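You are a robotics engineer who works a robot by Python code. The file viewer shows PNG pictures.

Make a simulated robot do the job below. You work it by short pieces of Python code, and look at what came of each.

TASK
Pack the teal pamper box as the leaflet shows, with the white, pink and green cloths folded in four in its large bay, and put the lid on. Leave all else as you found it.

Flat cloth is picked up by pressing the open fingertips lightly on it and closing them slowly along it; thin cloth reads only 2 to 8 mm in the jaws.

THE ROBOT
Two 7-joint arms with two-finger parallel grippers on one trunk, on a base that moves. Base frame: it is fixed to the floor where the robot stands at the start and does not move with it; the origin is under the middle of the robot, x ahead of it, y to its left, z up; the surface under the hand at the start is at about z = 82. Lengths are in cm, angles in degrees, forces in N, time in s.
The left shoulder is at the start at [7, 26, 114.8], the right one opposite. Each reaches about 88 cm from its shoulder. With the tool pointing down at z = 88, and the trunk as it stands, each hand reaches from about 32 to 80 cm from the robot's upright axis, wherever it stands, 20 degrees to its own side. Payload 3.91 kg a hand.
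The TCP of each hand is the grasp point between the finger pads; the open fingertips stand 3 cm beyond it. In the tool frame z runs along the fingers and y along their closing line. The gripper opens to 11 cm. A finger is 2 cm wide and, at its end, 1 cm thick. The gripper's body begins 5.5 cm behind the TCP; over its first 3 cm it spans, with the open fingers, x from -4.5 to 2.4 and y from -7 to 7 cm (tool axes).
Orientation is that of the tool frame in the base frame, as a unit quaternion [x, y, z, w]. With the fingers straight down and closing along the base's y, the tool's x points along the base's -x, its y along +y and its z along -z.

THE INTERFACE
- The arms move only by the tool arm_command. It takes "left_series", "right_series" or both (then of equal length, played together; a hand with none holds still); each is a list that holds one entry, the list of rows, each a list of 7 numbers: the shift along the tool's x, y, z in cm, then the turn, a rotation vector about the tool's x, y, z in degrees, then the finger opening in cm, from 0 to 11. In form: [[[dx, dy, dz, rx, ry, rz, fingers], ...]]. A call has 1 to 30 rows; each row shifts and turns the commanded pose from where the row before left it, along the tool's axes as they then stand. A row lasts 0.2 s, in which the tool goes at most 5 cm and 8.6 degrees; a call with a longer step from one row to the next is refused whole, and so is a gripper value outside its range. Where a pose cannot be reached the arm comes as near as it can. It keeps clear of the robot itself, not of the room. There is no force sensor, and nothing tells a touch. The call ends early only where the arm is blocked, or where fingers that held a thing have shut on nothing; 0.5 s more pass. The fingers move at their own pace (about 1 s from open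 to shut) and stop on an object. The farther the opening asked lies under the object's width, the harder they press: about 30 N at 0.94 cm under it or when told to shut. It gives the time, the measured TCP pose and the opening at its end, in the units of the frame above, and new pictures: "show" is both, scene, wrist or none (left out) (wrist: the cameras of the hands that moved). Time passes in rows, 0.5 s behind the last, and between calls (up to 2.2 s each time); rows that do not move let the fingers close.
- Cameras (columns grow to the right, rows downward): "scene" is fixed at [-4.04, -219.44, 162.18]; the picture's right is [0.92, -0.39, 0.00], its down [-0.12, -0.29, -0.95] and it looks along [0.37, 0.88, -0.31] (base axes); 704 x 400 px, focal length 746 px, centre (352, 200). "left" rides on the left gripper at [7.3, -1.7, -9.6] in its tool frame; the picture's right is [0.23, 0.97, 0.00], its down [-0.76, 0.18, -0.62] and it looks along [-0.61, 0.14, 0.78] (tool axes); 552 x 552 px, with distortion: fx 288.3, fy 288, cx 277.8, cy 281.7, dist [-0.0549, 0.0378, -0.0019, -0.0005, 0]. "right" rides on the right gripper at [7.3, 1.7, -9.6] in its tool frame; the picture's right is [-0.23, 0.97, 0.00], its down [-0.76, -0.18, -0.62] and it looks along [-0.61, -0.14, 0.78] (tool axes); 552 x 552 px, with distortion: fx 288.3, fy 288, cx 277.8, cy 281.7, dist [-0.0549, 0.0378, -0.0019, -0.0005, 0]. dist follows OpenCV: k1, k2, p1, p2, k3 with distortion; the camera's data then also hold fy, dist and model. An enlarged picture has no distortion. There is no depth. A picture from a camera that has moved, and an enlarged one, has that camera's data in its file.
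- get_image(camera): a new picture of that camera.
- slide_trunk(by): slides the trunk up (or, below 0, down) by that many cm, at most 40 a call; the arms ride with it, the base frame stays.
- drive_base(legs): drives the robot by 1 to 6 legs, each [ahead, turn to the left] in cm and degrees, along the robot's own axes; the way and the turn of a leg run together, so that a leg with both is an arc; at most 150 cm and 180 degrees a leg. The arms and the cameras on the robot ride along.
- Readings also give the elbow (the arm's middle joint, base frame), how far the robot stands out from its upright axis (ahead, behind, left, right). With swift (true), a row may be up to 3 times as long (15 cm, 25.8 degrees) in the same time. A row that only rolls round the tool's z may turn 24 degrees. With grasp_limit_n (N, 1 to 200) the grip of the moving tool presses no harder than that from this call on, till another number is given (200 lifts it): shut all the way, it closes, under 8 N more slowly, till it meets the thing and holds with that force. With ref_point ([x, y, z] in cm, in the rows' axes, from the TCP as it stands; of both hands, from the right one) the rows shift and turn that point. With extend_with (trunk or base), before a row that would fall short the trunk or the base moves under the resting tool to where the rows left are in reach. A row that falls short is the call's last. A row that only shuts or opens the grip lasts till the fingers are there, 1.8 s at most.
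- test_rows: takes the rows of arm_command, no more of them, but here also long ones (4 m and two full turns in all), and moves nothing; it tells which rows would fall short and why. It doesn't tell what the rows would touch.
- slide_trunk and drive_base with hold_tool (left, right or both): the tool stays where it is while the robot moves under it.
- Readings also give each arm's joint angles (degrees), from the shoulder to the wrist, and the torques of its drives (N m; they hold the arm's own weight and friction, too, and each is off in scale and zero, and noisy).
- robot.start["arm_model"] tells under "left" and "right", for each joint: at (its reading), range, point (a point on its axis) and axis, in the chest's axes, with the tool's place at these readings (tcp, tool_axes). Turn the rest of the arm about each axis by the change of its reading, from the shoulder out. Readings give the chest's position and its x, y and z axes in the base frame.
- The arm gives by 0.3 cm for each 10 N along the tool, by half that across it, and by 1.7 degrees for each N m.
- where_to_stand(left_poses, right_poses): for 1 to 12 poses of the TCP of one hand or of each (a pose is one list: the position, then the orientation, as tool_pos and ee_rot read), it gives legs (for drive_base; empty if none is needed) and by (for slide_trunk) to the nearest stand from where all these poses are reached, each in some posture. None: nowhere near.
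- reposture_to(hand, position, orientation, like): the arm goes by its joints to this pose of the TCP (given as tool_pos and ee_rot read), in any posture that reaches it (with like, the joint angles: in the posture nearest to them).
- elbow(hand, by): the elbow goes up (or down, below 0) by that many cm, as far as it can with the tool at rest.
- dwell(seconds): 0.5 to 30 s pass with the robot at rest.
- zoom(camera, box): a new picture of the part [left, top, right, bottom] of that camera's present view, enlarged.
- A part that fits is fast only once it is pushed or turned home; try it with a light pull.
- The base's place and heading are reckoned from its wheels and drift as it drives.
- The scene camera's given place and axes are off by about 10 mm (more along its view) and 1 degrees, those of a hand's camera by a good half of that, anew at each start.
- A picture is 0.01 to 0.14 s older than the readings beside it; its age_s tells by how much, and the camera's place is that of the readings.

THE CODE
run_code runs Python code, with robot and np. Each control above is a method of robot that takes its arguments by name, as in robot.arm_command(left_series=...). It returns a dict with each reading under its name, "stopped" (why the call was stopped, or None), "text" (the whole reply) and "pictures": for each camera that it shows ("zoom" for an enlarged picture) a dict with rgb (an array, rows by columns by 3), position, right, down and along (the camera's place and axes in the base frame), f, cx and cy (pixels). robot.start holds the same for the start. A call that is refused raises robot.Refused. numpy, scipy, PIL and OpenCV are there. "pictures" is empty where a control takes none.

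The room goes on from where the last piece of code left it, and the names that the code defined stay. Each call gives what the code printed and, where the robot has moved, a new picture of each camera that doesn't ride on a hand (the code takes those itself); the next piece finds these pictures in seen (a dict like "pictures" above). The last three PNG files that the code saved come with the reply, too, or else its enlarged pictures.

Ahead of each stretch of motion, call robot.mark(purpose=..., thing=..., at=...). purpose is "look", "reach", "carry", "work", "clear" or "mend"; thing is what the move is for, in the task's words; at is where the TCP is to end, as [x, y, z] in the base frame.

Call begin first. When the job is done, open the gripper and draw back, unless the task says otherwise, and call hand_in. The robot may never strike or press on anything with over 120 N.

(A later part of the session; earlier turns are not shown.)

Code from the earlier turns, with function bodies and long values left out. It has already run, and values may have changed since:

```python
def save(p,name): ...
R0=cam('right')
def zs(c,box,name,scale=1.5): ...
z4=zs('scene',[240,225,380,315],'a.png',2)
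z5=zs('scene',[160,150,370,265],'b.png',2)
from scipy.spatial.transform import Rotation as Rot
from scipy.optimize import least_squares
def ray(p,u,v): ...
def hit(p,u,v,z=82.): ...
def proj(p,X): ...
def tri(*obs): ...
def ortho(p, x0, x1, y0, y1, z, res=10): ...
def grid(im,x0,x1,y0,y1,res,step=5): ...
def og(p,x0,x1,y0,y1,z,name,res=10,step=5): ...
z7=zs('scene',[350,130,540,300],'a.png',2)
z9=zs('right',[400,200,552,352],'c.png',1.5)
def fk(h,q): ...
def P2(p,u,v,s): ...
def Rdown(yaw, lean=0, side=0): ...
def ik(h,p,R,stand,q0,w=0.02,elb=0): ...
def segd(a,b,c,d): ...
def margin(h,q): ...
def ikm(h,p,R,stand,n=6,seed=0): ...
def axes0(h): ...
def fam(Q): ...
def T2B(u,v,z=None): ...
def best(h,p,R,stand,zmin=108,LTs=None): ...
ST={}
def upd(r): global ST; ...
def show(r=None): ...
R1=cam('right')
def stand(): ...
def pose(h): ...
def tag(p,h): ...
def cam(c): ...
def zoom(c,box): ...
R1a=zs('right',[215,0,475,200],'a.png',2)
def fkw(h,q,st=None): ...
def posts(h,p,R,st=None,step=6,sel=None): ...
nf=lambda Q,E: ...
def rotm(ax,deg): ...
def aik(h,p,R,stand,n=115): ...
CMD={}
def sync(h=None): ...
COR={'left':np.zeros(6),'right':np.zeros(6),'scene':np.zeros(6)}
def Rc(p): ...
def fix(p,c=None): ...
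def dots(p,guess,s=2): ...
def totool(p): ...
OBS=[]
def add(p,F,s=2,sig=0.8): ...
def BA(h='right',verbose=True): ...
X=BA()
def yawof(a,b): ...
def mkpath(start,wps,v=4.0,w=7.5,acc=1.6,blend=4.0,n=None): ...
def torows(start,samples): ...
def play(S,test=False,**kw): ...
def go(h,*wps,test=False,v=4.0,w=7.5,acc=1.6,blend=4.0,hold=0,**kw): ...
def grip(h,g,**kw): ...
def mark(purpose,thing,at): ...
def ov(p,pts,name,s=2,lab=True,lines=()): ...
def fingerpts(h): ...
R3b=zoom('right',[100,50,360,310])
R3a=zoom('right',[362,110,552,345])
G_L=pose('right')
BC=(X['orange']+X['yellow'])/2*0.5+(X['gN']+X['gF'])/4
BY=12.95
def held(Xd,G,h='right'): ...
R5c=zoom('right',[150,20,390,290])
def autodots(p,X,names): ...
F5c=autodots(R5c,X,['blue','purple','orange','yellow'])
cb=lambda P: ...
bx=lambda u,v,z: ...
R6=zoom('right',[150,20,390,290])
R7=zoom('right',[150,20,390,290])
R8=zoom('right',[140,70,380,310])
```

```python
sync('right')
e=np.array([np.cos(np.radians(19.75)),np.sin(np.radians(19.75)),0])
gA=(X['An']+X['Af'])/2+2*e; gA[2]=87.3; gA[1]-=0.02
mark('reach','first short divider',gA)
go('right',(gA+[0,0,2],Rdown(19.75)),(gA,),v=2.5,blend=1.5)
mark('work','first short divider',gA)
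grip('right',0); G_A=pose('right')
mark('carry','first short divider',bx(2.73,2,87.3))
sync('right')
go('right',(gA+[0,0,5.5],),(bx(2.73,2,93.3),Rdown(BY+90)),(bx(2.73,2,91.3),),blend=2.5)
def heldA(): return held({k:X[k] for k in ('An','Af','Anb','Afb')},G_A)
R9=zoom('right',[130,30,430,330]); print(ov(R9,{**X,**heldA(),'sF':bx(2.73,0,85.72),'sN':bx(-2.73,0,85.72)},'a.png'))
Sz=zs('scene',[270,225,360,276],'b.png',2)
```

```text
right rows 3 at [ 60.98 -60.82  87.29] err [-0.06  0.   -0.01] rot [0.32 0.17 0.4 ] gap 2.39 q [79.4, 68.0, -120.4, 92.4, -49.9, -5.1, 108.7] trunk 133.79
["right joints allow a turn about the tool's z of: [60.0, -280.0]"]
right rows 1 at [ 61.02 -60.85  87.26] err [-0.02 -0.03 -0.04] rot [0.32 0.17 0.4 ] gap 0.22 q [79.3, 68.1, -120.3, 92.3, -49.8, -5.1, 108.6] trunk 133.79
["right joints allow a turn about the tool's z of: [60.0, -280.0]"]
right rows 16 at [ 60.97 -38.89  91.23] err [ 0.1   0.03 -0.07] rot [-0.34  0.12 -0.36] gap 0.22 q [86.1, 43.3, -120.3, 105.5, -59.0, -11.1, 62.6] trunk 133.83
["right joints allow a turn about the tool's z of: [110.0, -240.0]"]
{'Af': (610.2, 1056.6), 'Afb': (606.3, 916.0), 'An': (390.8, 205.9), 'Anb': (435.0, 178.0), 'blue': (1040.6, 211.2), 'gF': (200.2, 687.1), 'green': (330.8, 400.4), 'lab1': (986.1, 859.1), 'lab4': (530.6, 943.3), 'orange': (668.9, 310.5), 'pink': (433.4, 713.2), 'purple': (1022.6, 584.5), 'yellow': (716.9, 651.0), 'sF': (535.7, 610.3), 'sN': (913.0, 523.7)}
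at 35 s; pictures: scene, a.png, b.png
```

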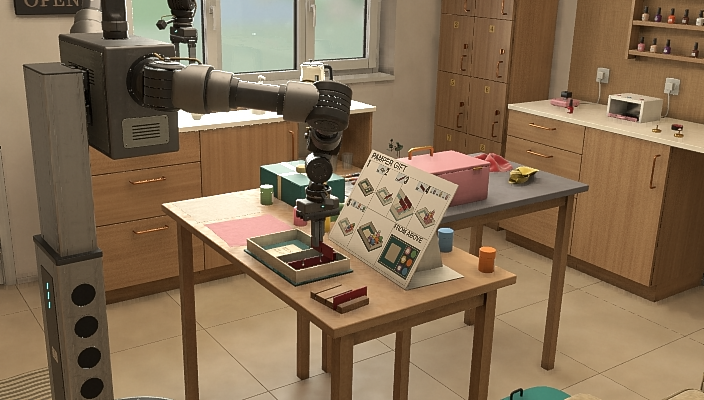

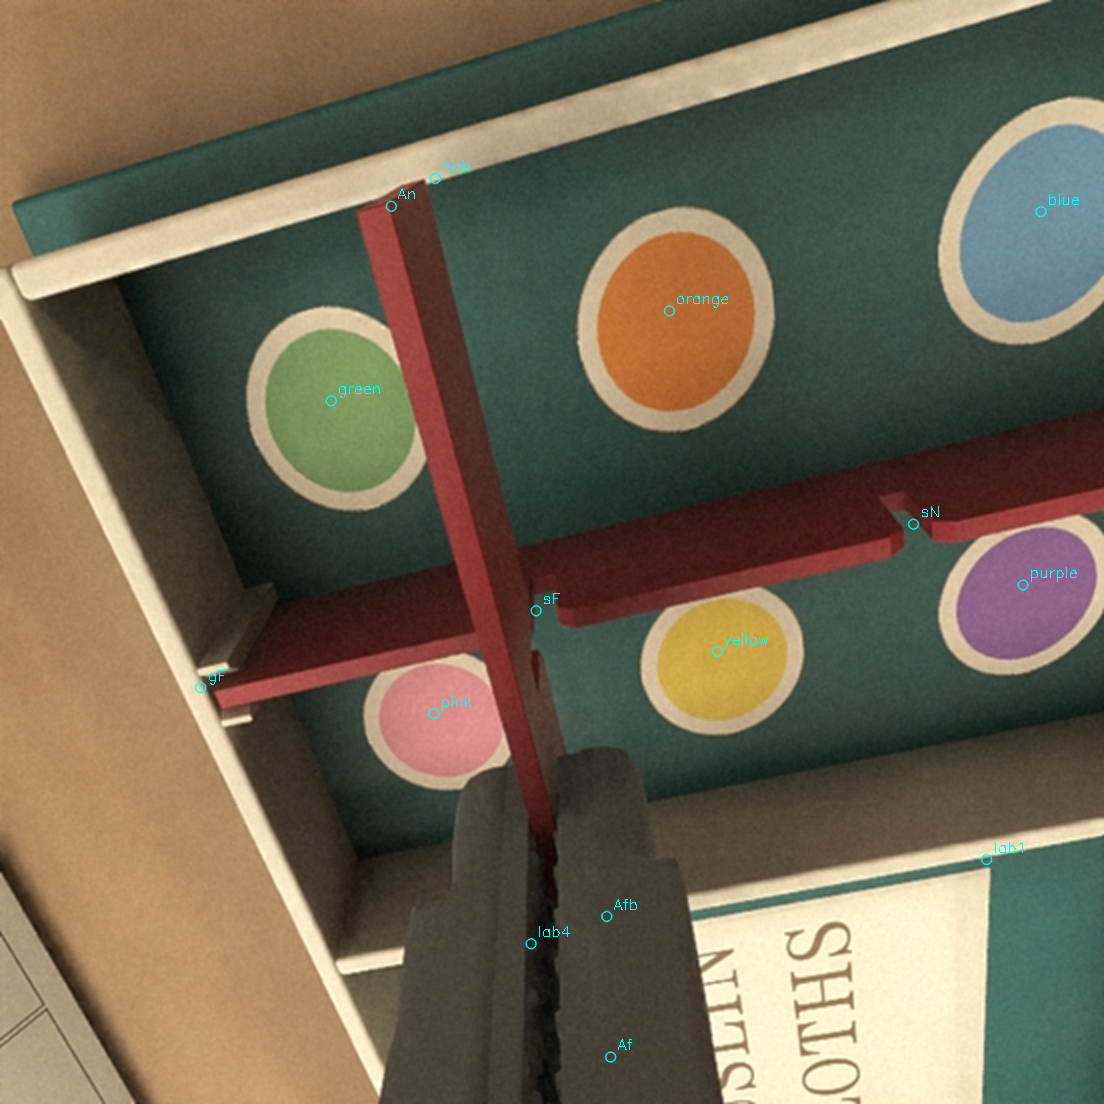

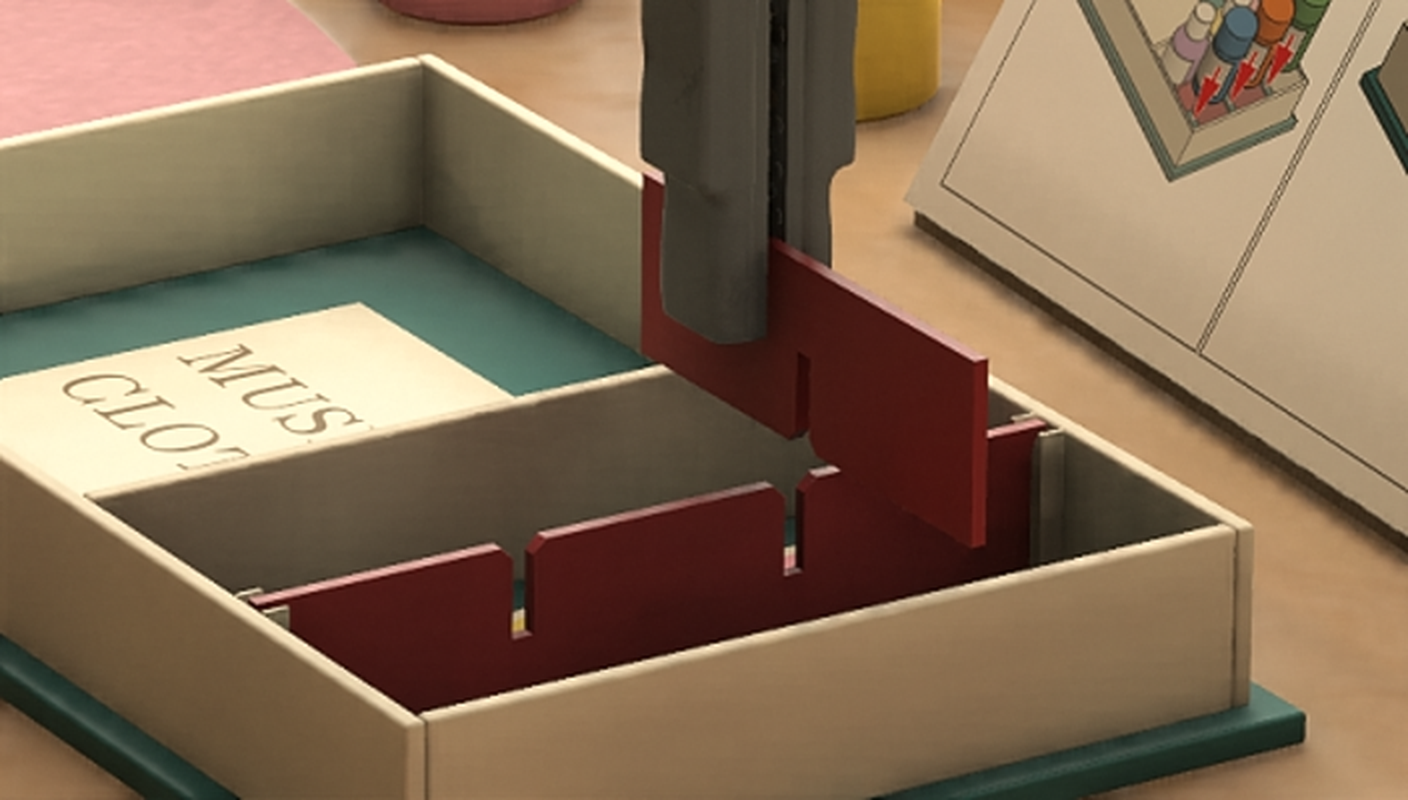

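```python
F9=dots(R9,dict(orange=(676,320),yellow=(722,658)))
F9.update(FR=(-4,268),lab1=(991,869),gF=(210,695)); F9.pop('FR')
R9b=zoom('right',[300,20,540,260]); F9b=autodots(R9b,X,['blue','orange'])
add(R9,F9); add(R9b,F9b); add(R5c,F5c)
add(R3b,dict(Ln=(605,46),Lnb=(644,39),An=(368,389),Anb=(436,332),Bn=(86,462),Bnb=(193,396),Bf=(411,1054),Bfb=(453,942),Lf=(858,1084)))
add(R3a,dict(**dots(R3a,dict(yellow=(917,548),pink=(796,803))),NR=(614,87),FR=(364,1071),gF=(692,1038)))
X=BA()
BC=np.mean([X[k] for k in ('blue','purple','orange','yellow','green','pink')],0); BY=np.mean([yawof(X['blue'],X['green'])[0],yawof(X['purple'],X['pink'])[0]]); print(BC,BY)
R9c=zoom('right',[215,65,345,225]); print(ov(R9c,{**X,'sF':bx(2.73,0,85.72),'sN':bx(-2.73,0,85.72)},'a.png'))
```

```text
blue [ 5.92 15.38] [-0.11  0.15  0.  ]
orange [18.23 12.98] [-0.24  0.14  0.  ]
cor [-0.26 -0.44 -0.34  0.11  0.04 -0.39] sd [0.04 0.09 0.11 0.1  0.14 0.12] rms 1.1406300628083275 finger [0.01 0.03 0.  ]
[[-0.02  0.03  0.01 -0.02 -0.04  0.01]
 [ 0.    0.   -0.02 -0.02  0.02  0.  ]
 [ 0.01 -0.02 -0.02  0.05  0.03 -0.04]
 [ 0.01 -0.01  0.01  0.01  0.01  0.02]
 [ 0.03 -0.01 -0.   -0.01  0.   -0.  ]]
[ 58.52 -41.5   82.44] 13.04233515732373
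{'green': (157.9, 519.3), 'orange': (787.7, 353.2), 'pink': (345.0, 1099.6), 'yellow': (872.1, 984.5), 'sF': (541.1, 903.6)}
at 35 s; pictures: a.png
```

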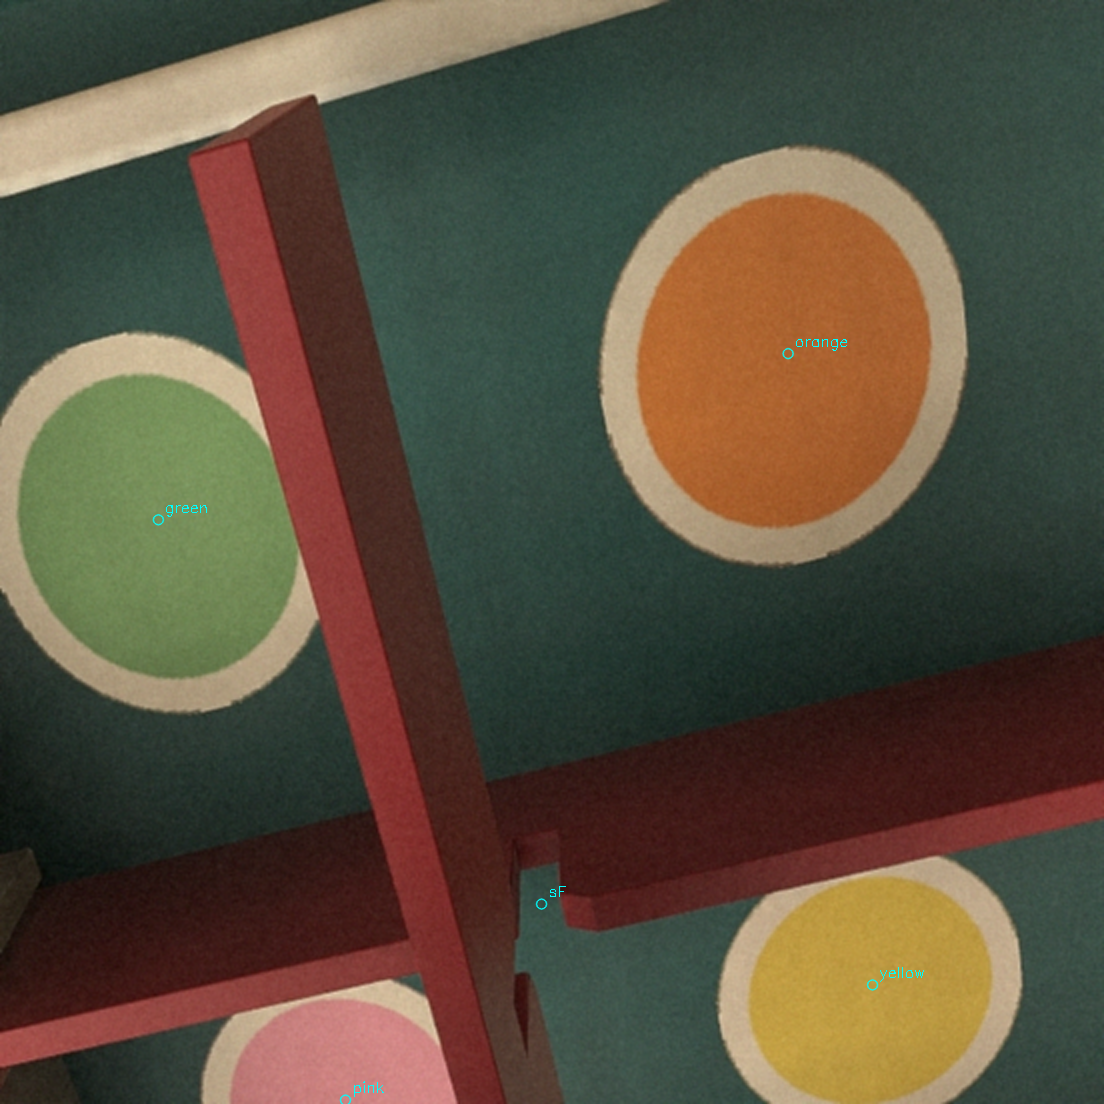

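```python
OBS=[o for o in OBS if not (o[0] is R9b and o[1]=='orange')]
X=BA()
BC=np.mean([X[k] for k in ('blue','purple','orange','yellow','green','pink')],0); BY=np.mean([yawof(X['blue'],X['green'])[0],yawof(X['purple'],X['pink'])[0]]); print(BC,BY,X['NR'],X['An'],X['Anb'])
cb=lambda P:Rot.from_euler('z',-BY,degrees=True).apply(P-BC)+[0,0,BC[2]]
q=fix(R9c); zt=X['NR'][2]+0.04; zb=pose('right')[0][2]-(87.26-X['Anb'][2]); print(zt,zb)
for n,(u,v),z in (('wall in',(600,20),zt),('wall in',(20,191),zt),('wall out',(20,108),zt),('div bot',(314,95),zb),('div top +',(247,140),zb+3.43),('div top -',(189,157),zb+3.43),('top + far',(503,1100),zb+3.43),('top - far',(458,1100),zb+3.43),('bot far',(512,850),zb),('bot far2',(563,1100),zb),('slot edge',(596,896),zt),('slot edge',(600,931),zt),('slot bot',(557,830),zt-1.72),('slot bot',(513,838),zt-1.72),('own slot',(527,973),zb+1.72),('own slot',(526,1055),zb+1.72),('orange',(784,359),BC[2])):
    print(n,cb(hit(*P2(q,u,v,2),z)))
print(cb(pose('right')[0]))
```

```text
cor [-0.24 -0.44 -0.35  0.08 -0.01 -0.39] sd [0.04 0.09 0.12 0.1  0.14 0.12] rms 0.37551230746894126 finger [0.01 0.03 0.  ]
[[-0.01  0.02  0.01 -0.02 -0.02  0.01]
 [ 0.01  0.   -0.02 -0.02  0.03  0.  ]
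 [ 0.01 -0.03 -0.02  0.05  0.01 -0.02]
 [ 0.01 -0.    0.02  0.01  0.01  0.  ]
 [ 0.03 -0.01 -0.01 -0.01  0.01 -0.  ]]
[ 58.53 -41.5   82.44] 13.020945114471527 [ 51.63 -49.14  85.75] [ 54.01 -63.29  85.81] [ 53.96 -63.16  82.41]
85.79464488568054 86.37658003677952
wall in [ 1.07 -5.4  85.79]
wall in [ 4.9  -5.4  85.79]
wall out [ 4.73 -5.81 85.79]
div bot [ 2.84 -5.46 86.38]
div top + [ 2.85 -5.44 89.81]
div top - [ 3.13 -5.44 89.81]
top + far [ 2.87 -0.38 89.81]
top - far [ 3.14 -0.45 89.81]
bot far [ 2.78 -0.7  86.38]
bot far2 [ 2.86  1.41 86.38]
slot edge [ 2.27  0.02 85.79]
slot edge [ 2.3   0.31 85.79]
slot bot [ 2.58  0.03 84.07]
slot bot [ 2.97  0.01 84.07]
own slot [ 2.71 -0.44 88.1 ]
own slot [ 2.86  0.15 88.1 ]
orange [ 0.   -2.78 82.44]
[ 2.97  1.99 91.23]
at 35 s; pictures: none, as the robot has not moved
```

```python
sync('right')
bv=lambda u,v,z=0:Rot.from_euler('z',BY,degrees=True).apply([u,v,z])
p=CMD['right'][0]+bv(-0.22,0.18); 
mark('work','first short divider',[p[0],p[1],87.3])
go('right',([p[0],p[1],91.0],Rdown(BY+90)),([p[0],p[1],89.9],),v=0.6,blend=0.2)
print(cb(pose('right')[0]))
R10=zoom('right',[180,40,400,260]); ov(R10,{**X},'a.png')
Sz=zs('scene',[270,225,360,276],'b.png',2)
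```

```text
right rows 3 at [ 60.76 -38.77  89.94] err [ 0.04 -0.01  0.04] rot [ 0.09 -0.07  0.05] gap 0.22 q [84.3, 43.1, -120.3, 104.5, -57.4, -12.2, 61.1] trunk 133.83
["right joints allow a turn about the tool's z of: [110.0, -240.0]"]
[ 2.79  2.16 89.94]
at 36 s; pictures: scene, a.png, b.png
```

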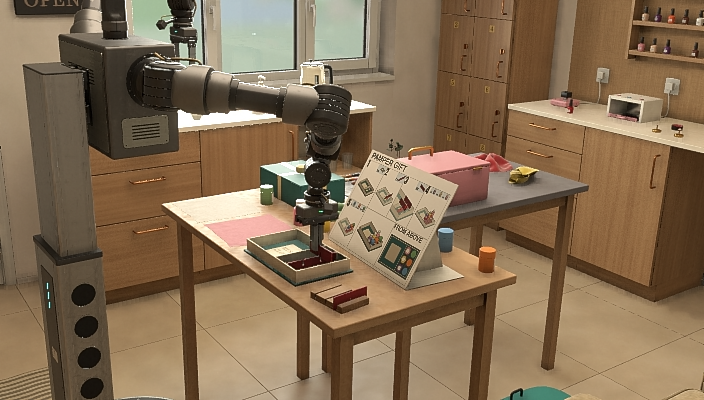

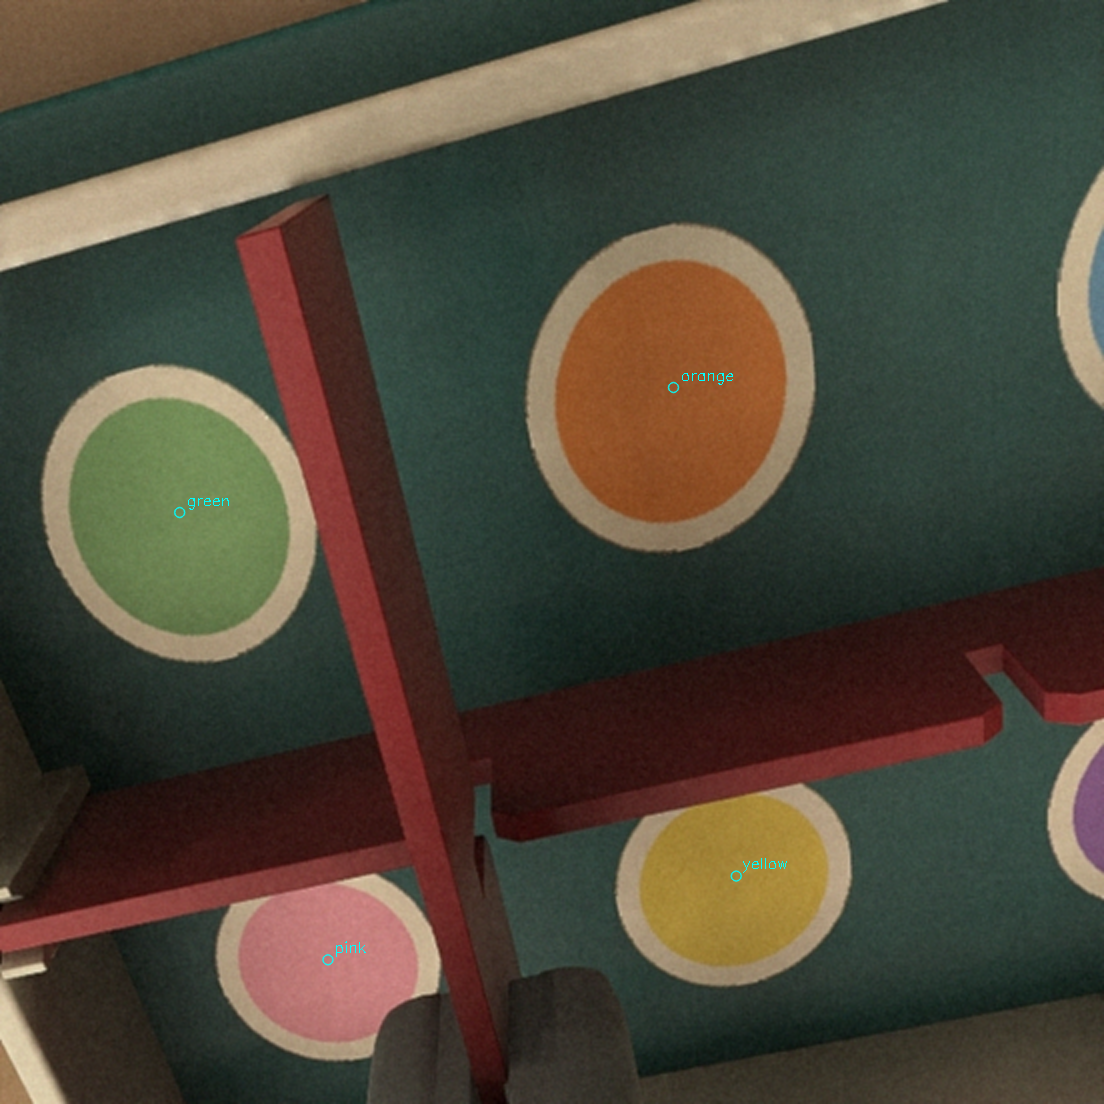

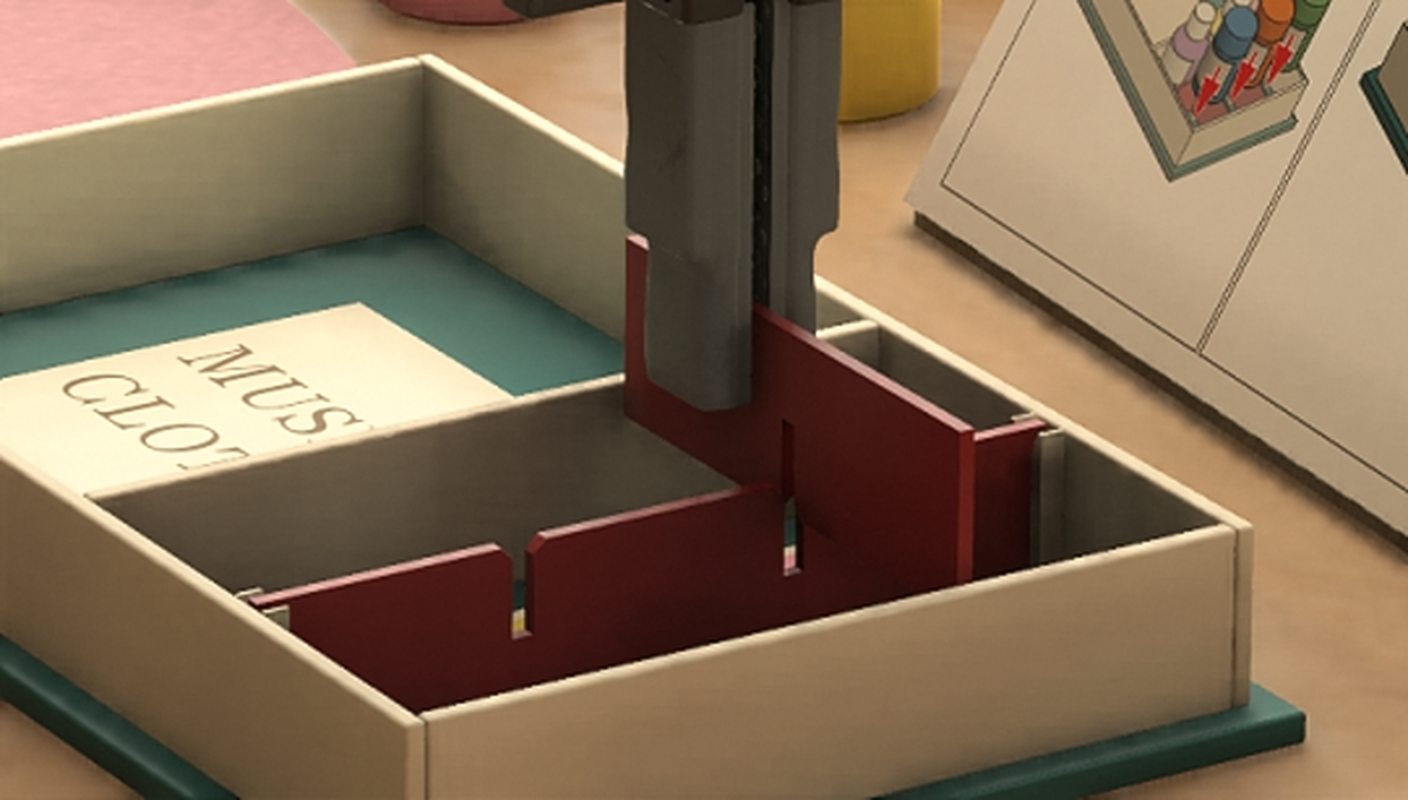

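```python
pA=p.copy()
go('right',([p[0],p[1],86.9],),v=1.2); print(ST['right_joint torques'])
R10=zoom('right',[180,40,400,260]); ov(R10,{**X},'a.png')
Sz=zs('scene',[270,225,360,276],'b.png',2)
```

```text
right rows 3 at [ 60.75 -38.74  87.24] err [0.03 0.02 0.34] rot [ 0.04 -0.32  0.05] gap 0.22 q [81.4, 41.6, -121.8, 100.9, -53.8, -13.2, 59.1] trunk 133.86
["right joints allow a turn about the tool's z of: [120.0, -240.0]"]
[17.11, -0.34, 5.51, 1.58, 0.29, 0.17, 0.08]
at 37 s; pictures: scene, a.png, b.png
```

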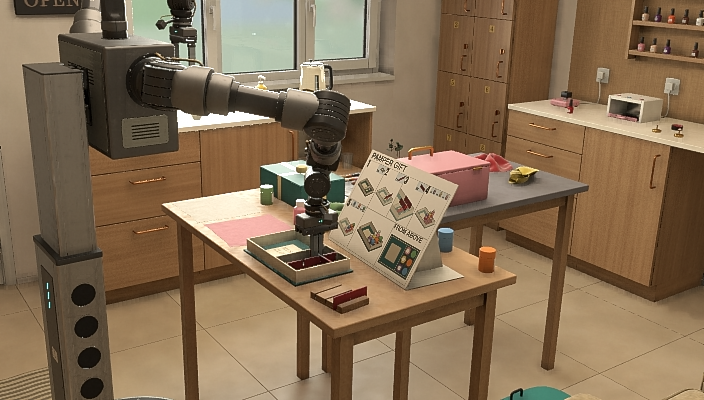

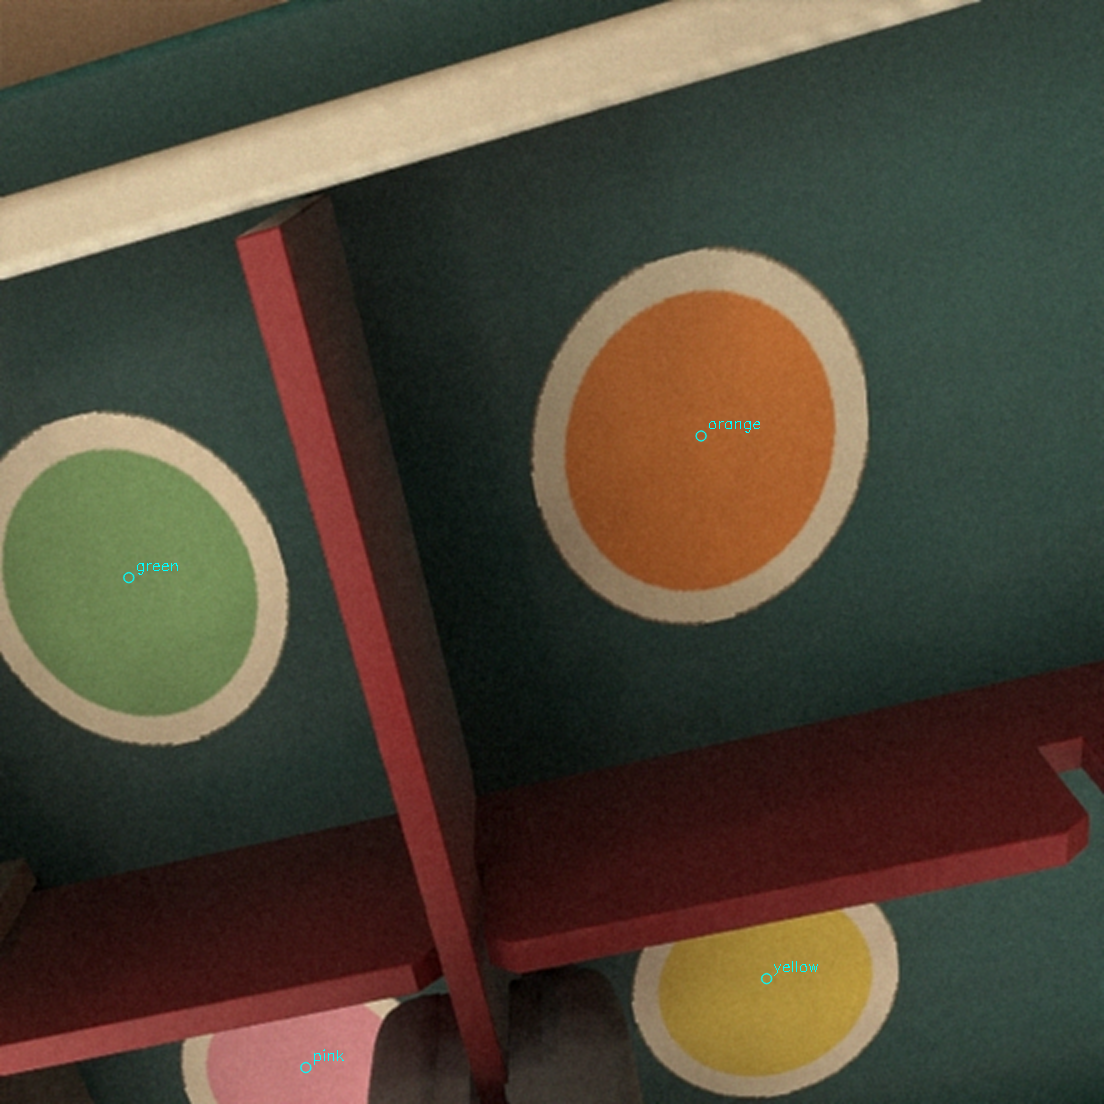

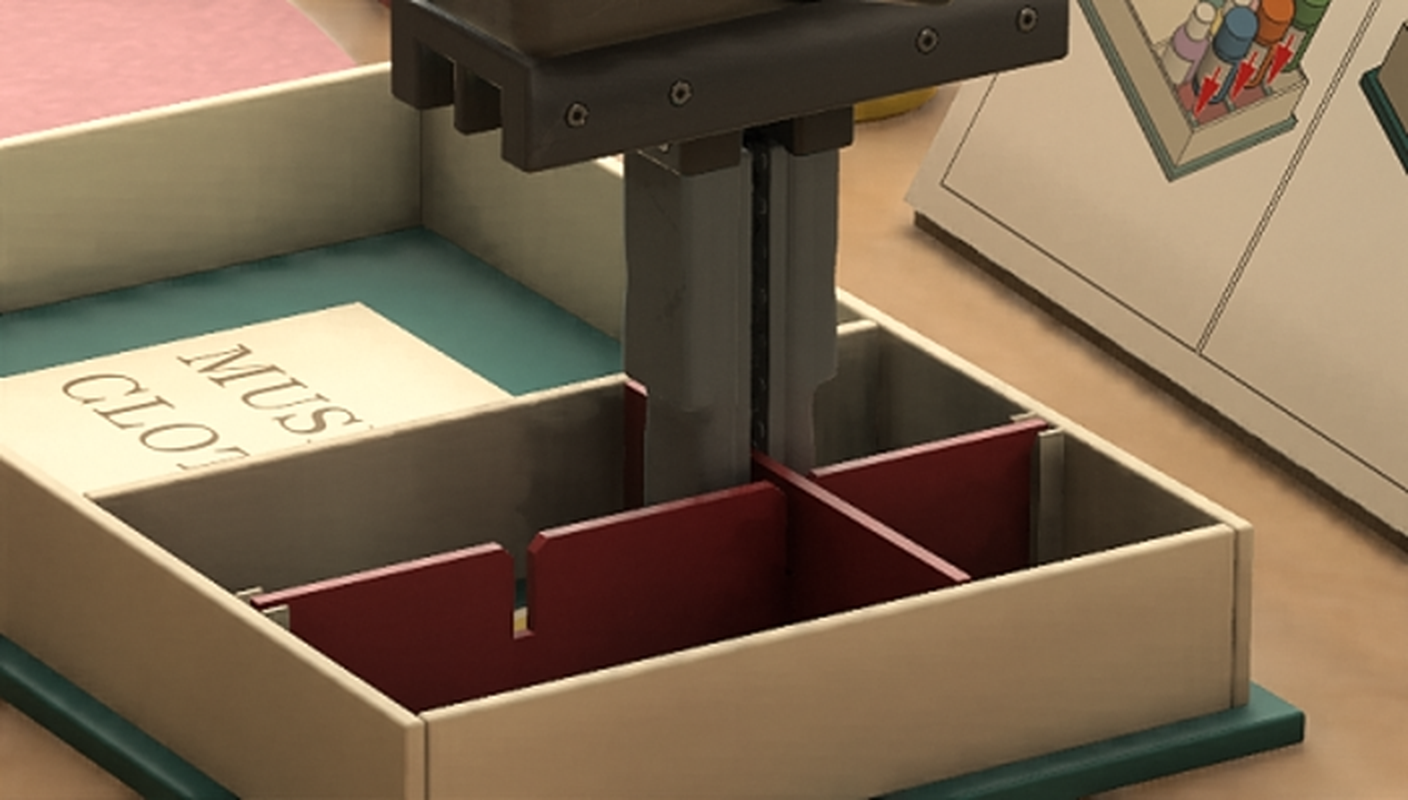

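```python
mark('clear','first short divider',[pA[0],pA[1],92])
go('right',([pA[0],pA[1],87.2],None,2.4),hold=1); sync('right')
gB=G_A[0]+(X['Bn']+X['Bf']-X['An']-X['Af'])/2; gB[2]=87.28; print(gB)
mark('reach','second short divider',gB)
go('right',([pA[0],pA[1],93],),([gB[0],gB[1],93],Rdown(19.75)),([gB[0],gB[1],87.28],),blend=2.5,acc=1.2)
mark('work','second short divider',gB)
grip('right',0); G_B=pose('right'); sync('right')
pB=pA+bv(-5.47,0)
mark('carry','second short divider',[pB[0],pB[1],87.3])
go('right',(gB+[0,0,5.5],),([pB[0],pB[1],93.3],Rdown(BY+90)),([pB[0],pB[1],91.1],),blend=2.5)
R11=zoom('right',[215,65,345,225]); print(ov(R11,{**X},'a.png'))
Sz=zs('scene',[270,225,360,276],'b.png',2)
```

```text
right rows 2 at [ 60.68 -38.71  87.22] err [-0.04  0.05  0.02] rot [ 0.04 -0.32  0.05] gap 2.42 q [81.4, 41.7, -121.7, 101.2, -53.9, -13.4, 59.3] trunk 133.84
["right joints allow a turn about the tool's z of: [120.0, -240.0]"]
[ 62.38 -64.61  87.28]
right rows 18 at [ 62.5  -64.67  87.32] err [ 0.12 -0.06  0.04] rot [-0.06  0.34  0.29] gap 2.42 q [79.6, 68.8, -121.0, 85.1, -49.4, -0.5, 102.6] trunk 133.82
["right joints allow a turn about the tool's z of: [70.0, -280.0]"]
right rows 1 at [ 62.47 -64.62  87.29] err [ 0.09 -0.01  0.01] rot [-0.06  0.34  0.29] gap 0.22 q [79.5, 68.8, -120.9, 85.3, -49.3, -0.6, 102.6] trunk 133.81
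["right joints allow a turn about the tool's z of: [70.0, -280.0]"]
right rows 16 at [ 55.44 -40.    91.17] err [ 0.05 -0.    0.07] rot [ 0.18 -0.14 -0.04] gap 0.22 q [85.0, 47.0, -121.4, 117.0, -59.1, -18.3, 68.2] trunk 133.77
["right joints allow a turn about the tool's z of: [100.0, -240.0]"]
{'blue': (770.4, 329.0), 'orange': (136.4, 493.3), 'purple': (856.5, 970.4), 'yellow': (327.3, 1080.9)}
at 46 s; pictures: scene, a.png, b.png
```

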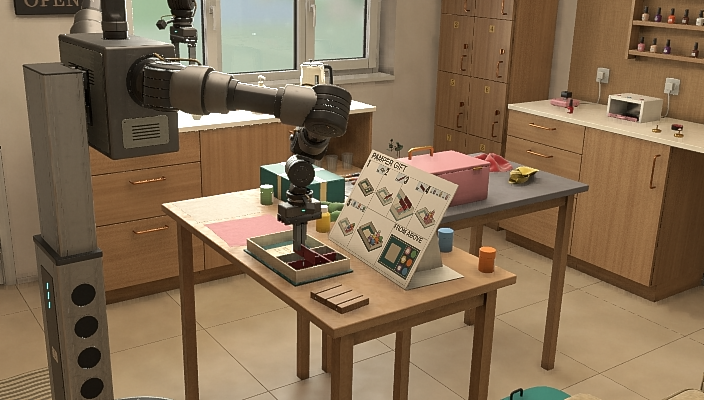

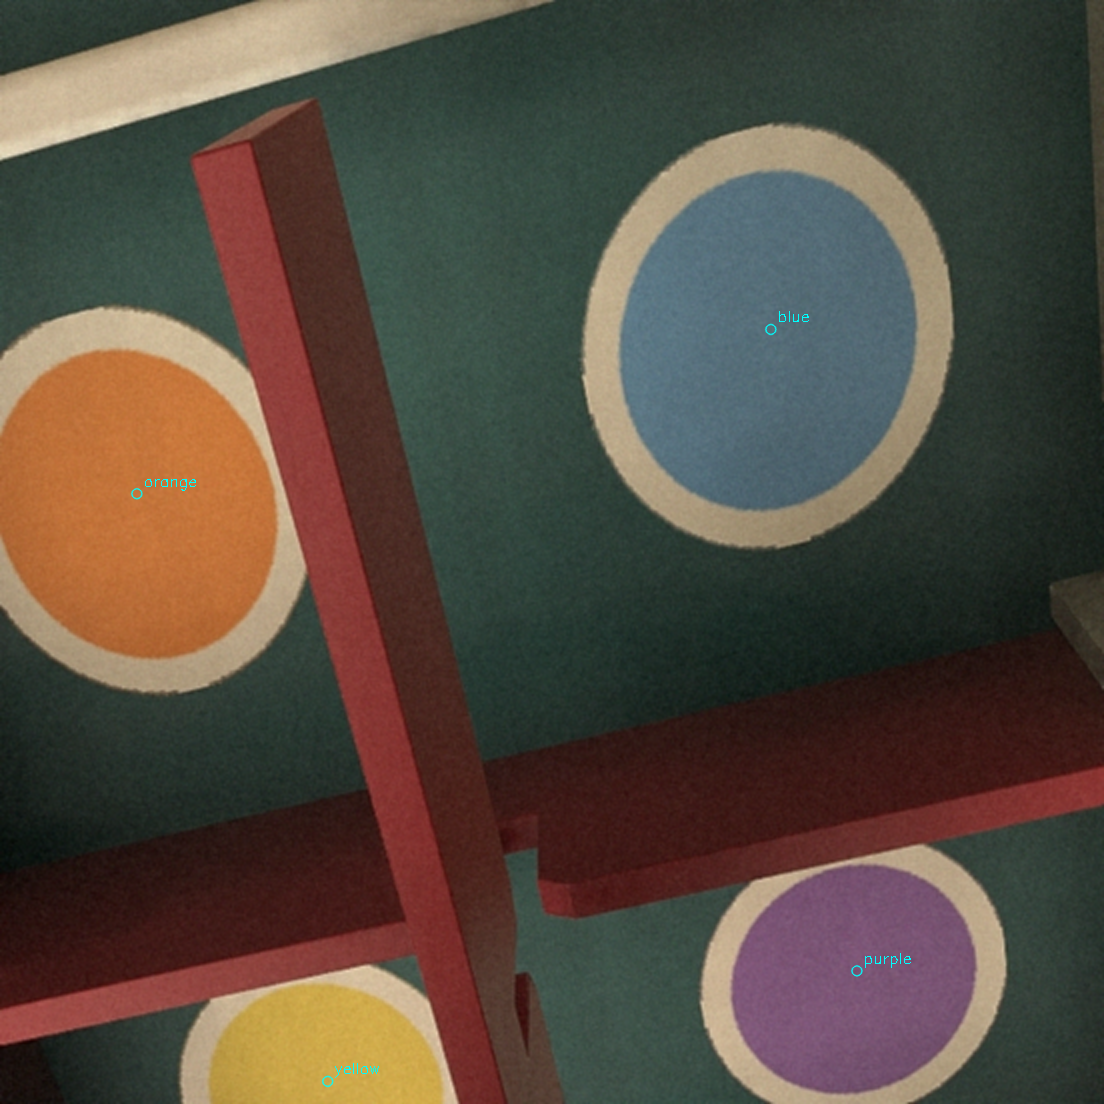

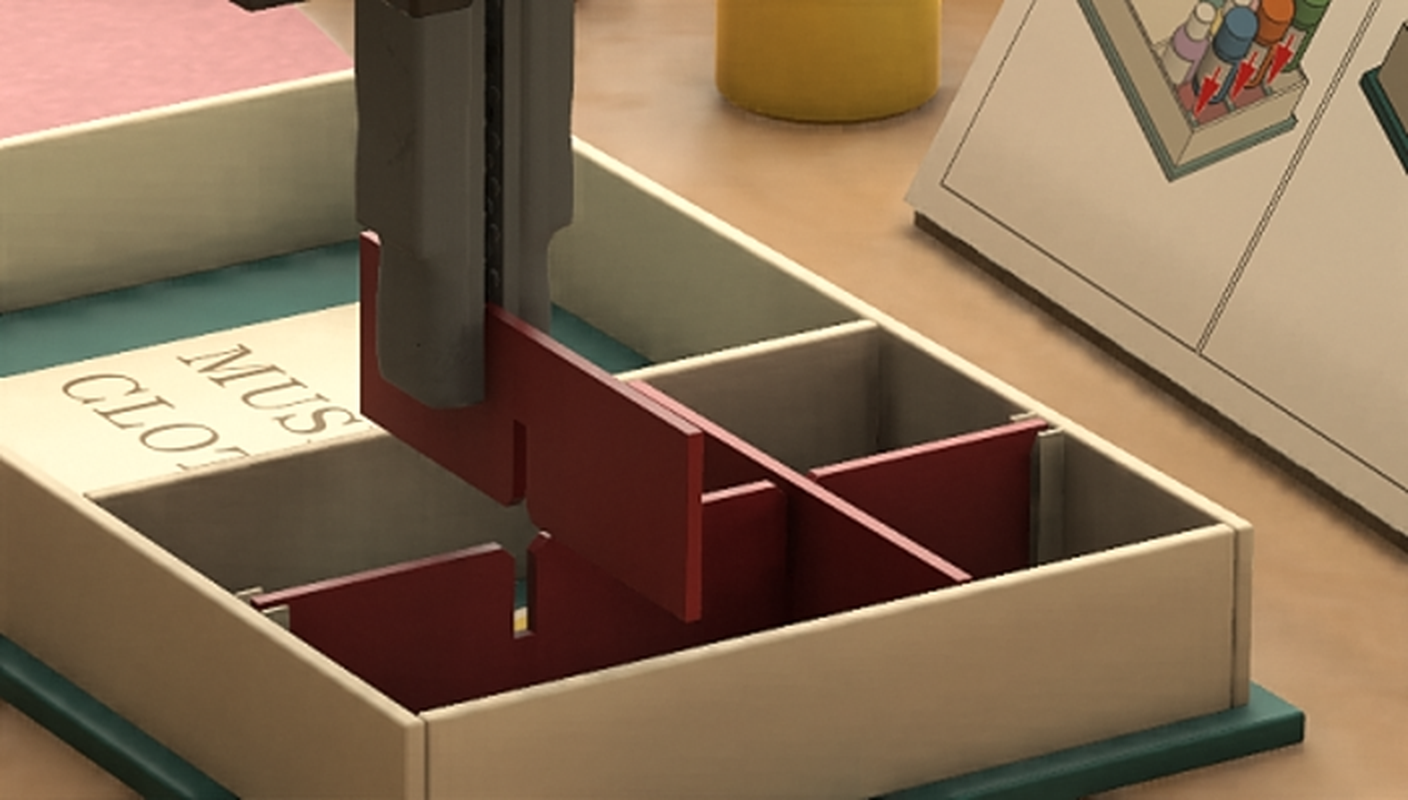

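```python
sync('right'); p=CMD['right'][0]+bv(-0.06,-0.06); pB=p.copy()
mark('work','second short divider',[p[0],p[1],87.25])
go('right',([p[0],p[1],90.8],Rdown(BY+90)),([p[0],p[1],86.92],),v=0.9,acc=0.6,blend=0.2); print(ST['right_joint torques'])
R12=cam('right'); save(R12,'a.png')
Sz=zs('scene',[270,225,360,276],'b.png',2)
```

```text
right rows 6 at [ 55.46 -40.03  87.27] err [0.06 0.04 0.35] rot [ 0.22 -0.46 -0.11] gap 0.22 q [79.3, 45.7, -121.5, 111.5, -54.9, -20.8, 63.8] trunk 133.8
["right joints allow a turn about the tool's z of: [110.0, -240.0]"]
[12.97, -0.35, 4.39, 2.06, 0.29, 0.44, -0.01]
at 48 s; pictures: scene, a.png, b.png
```

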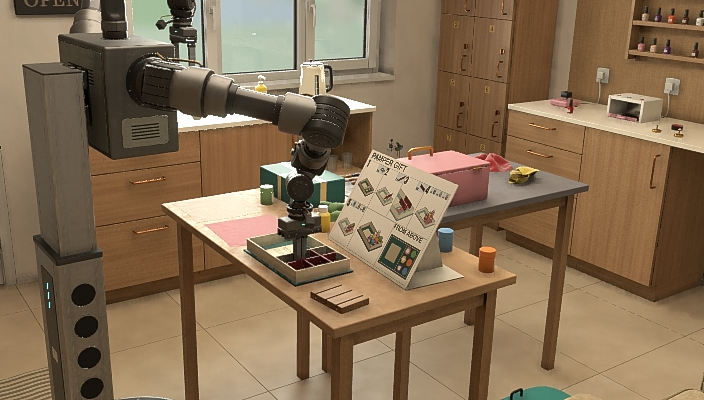

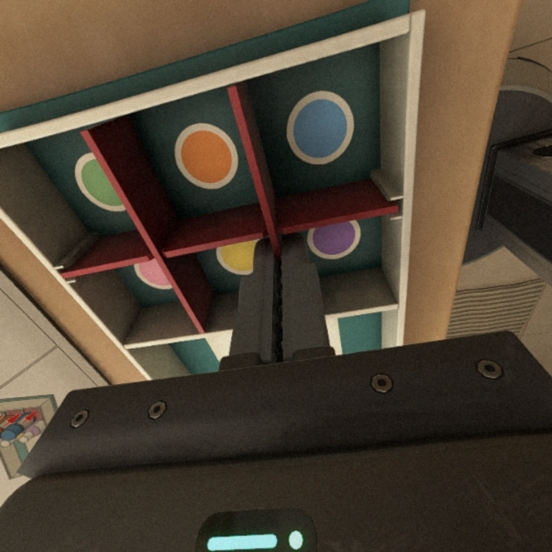

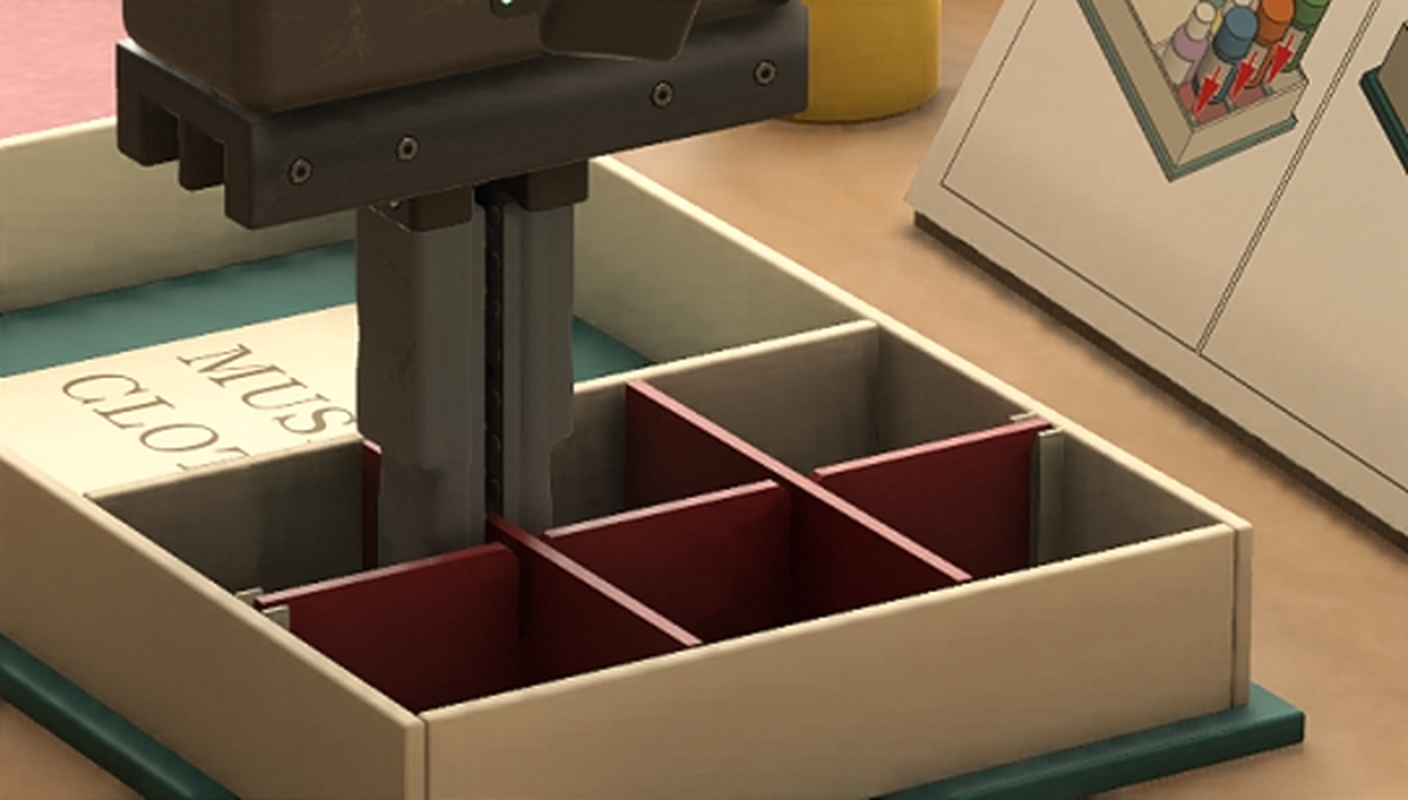

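```python
SOBS=[]
def sadd(p,P,u,v,s=2): SOBS.append((p,np.array(P),(u+.5)/s-.5,(v+.5)/s-.5))
# z4: first enlarged picture of box and rack (2x)
for k,(u,v) in dict(yellow=(673,360),pink=(822,326),NR=(584,409),FR=(1059,298),Ln=(652,570),Lf=(1089,428),An=(817,594),Af=(1114,497),Bn=(911,644),Bf=(1209,542),lab4=None).items() if False else dict(yellow=(673,360),pink=(822,326),NR=(584,409),FR=(1059,298),Ln=(652,570),Lf=(1089,428),An=(817,594),Af=(1114,497),Bn=(911,644),Bf=(1209,542)).items(): sadd(z4,X[k],u,v)
q=fix(R1a); FLt=hit(*P2(q,943,610,2),X['NR'][2]); print('far left top',FLt,cb(FLt)); sadd(z4,FLt,591,31)
labFL=hit(*P2(q,825,507,2),82.44); sadd(z4,labFL,555,173); print(cb(labFL),cb(hit(*P2(q,854,152,2),82.44)))
def sfit():
    def f(c): return np.r_[np.concatenate([(proj(fix(p,c),P)[0]-(u,v))/1.0 for p,P,u,v in SOBS]),c/np.array([1,1,2,1,1,1])]
    s=least_squares(f,np.zeros(6)); COR['scene']=s.x; print(s.x,np.sqrt(np.mean(s.fun[:-6]**2)),s.fun[:-6].round(1))
sfit()
s7=fix(z7); r1=fix(R1); r1a=fix(R1a)
print('yellow cap',tri(P2(s7,130,358,2),P2(r1a,1039,928,2)))
print('pink cap',tri(P2(s7,25,331,2),(r1,522,189.5)))
print('leaflet BL',tri(P2(s7,157,512,2),P2(r1a,786,821,2)))
print('pink cloth corner',hit(*P2(r1a,975,656,2),82),tri(P2(fix(z5),472,665,2),(fix(R0),426,76)))
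BL=hit(*P2(s7,157,515,2),81.9); BR=hit(*P2(s7,520,755,2),81.9); e=(BR-BL)/np.linalg.norm(BR-BL); LT=[]
for B,(u,v) in ((BL,(362,93)),(BR,(768,260))):
    o,d=ray(*P2(s7,u,v,2)); t=((B-o)@e)/(d@e); LT.append(o+t*d)
print(BL,BR,LT)
for n,(u,v),(ut,vt) in (('blue',(706,564),(707,474)),('orange',(899,657),(905,563))):
    b=hit(*P2(s7,u,v,2),81.9); o,d=ray(*P2(s7,ut,vt,2)); t=np.linalg.norm(b[:2]-o[:2])/np.linalg.norm(d[:2]); print(n,b,o+t*d)
print('purple edge',hit(*P2(fix(tag(z9,'right') if False else {**z9,'h':'right'}),205,742,1.5),82))
```

```text
far left top [ 61.74 -18.    85.75] [ 8.43 22.17 85.75]
[ 5.01 18.91 82.44] [-5.02 18.86 82.44]
[ 1.98  0.05  0.29  0.58 -0.92 -1.96] 0.7794903195284911 [ 0.2  0.4  0.5  0.2 -1.5  1.4  0.9  0.9  0.6 -0.  -0.7  0.6  0.9 -0.4 -0.5 -0.6  0.9 -0.6 -0.7 -0.3  0.5 -0.2 -1.3 -1.3]
yellow cap (array([ 71.83, -12.2 ,  90.08]), [0.01, 0.01])
pink cap (array([66.93, -4.69, 90.1 ]), [0.04, 0.04])
leaflet BL (array([ 71.15, -19.53,  81.92]), [0.11, 0.11])
pink cloth corner [ 64.09 -14.12  82.  ] (array([ 41.78, -17.24,  81.84]), [0.33, 0.33])
[ 71.11 -19.96  81.9 ] [ 77.56 -61.08  81.9 ] [array([ 85.42, -17.71, 108.5 ]), array([ 92.21, -58.78, 108.42])]
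blue [101.24 -38.46  81.9 ] [100.96 -38.3   87.91]
orange [105.04 -55.4   81.9 ] [104.93 -55.32  87.85]
purple edge [ 89.3  -11.78  82.  ]
at 48 s; pictures: none, as the robot has not moved
```

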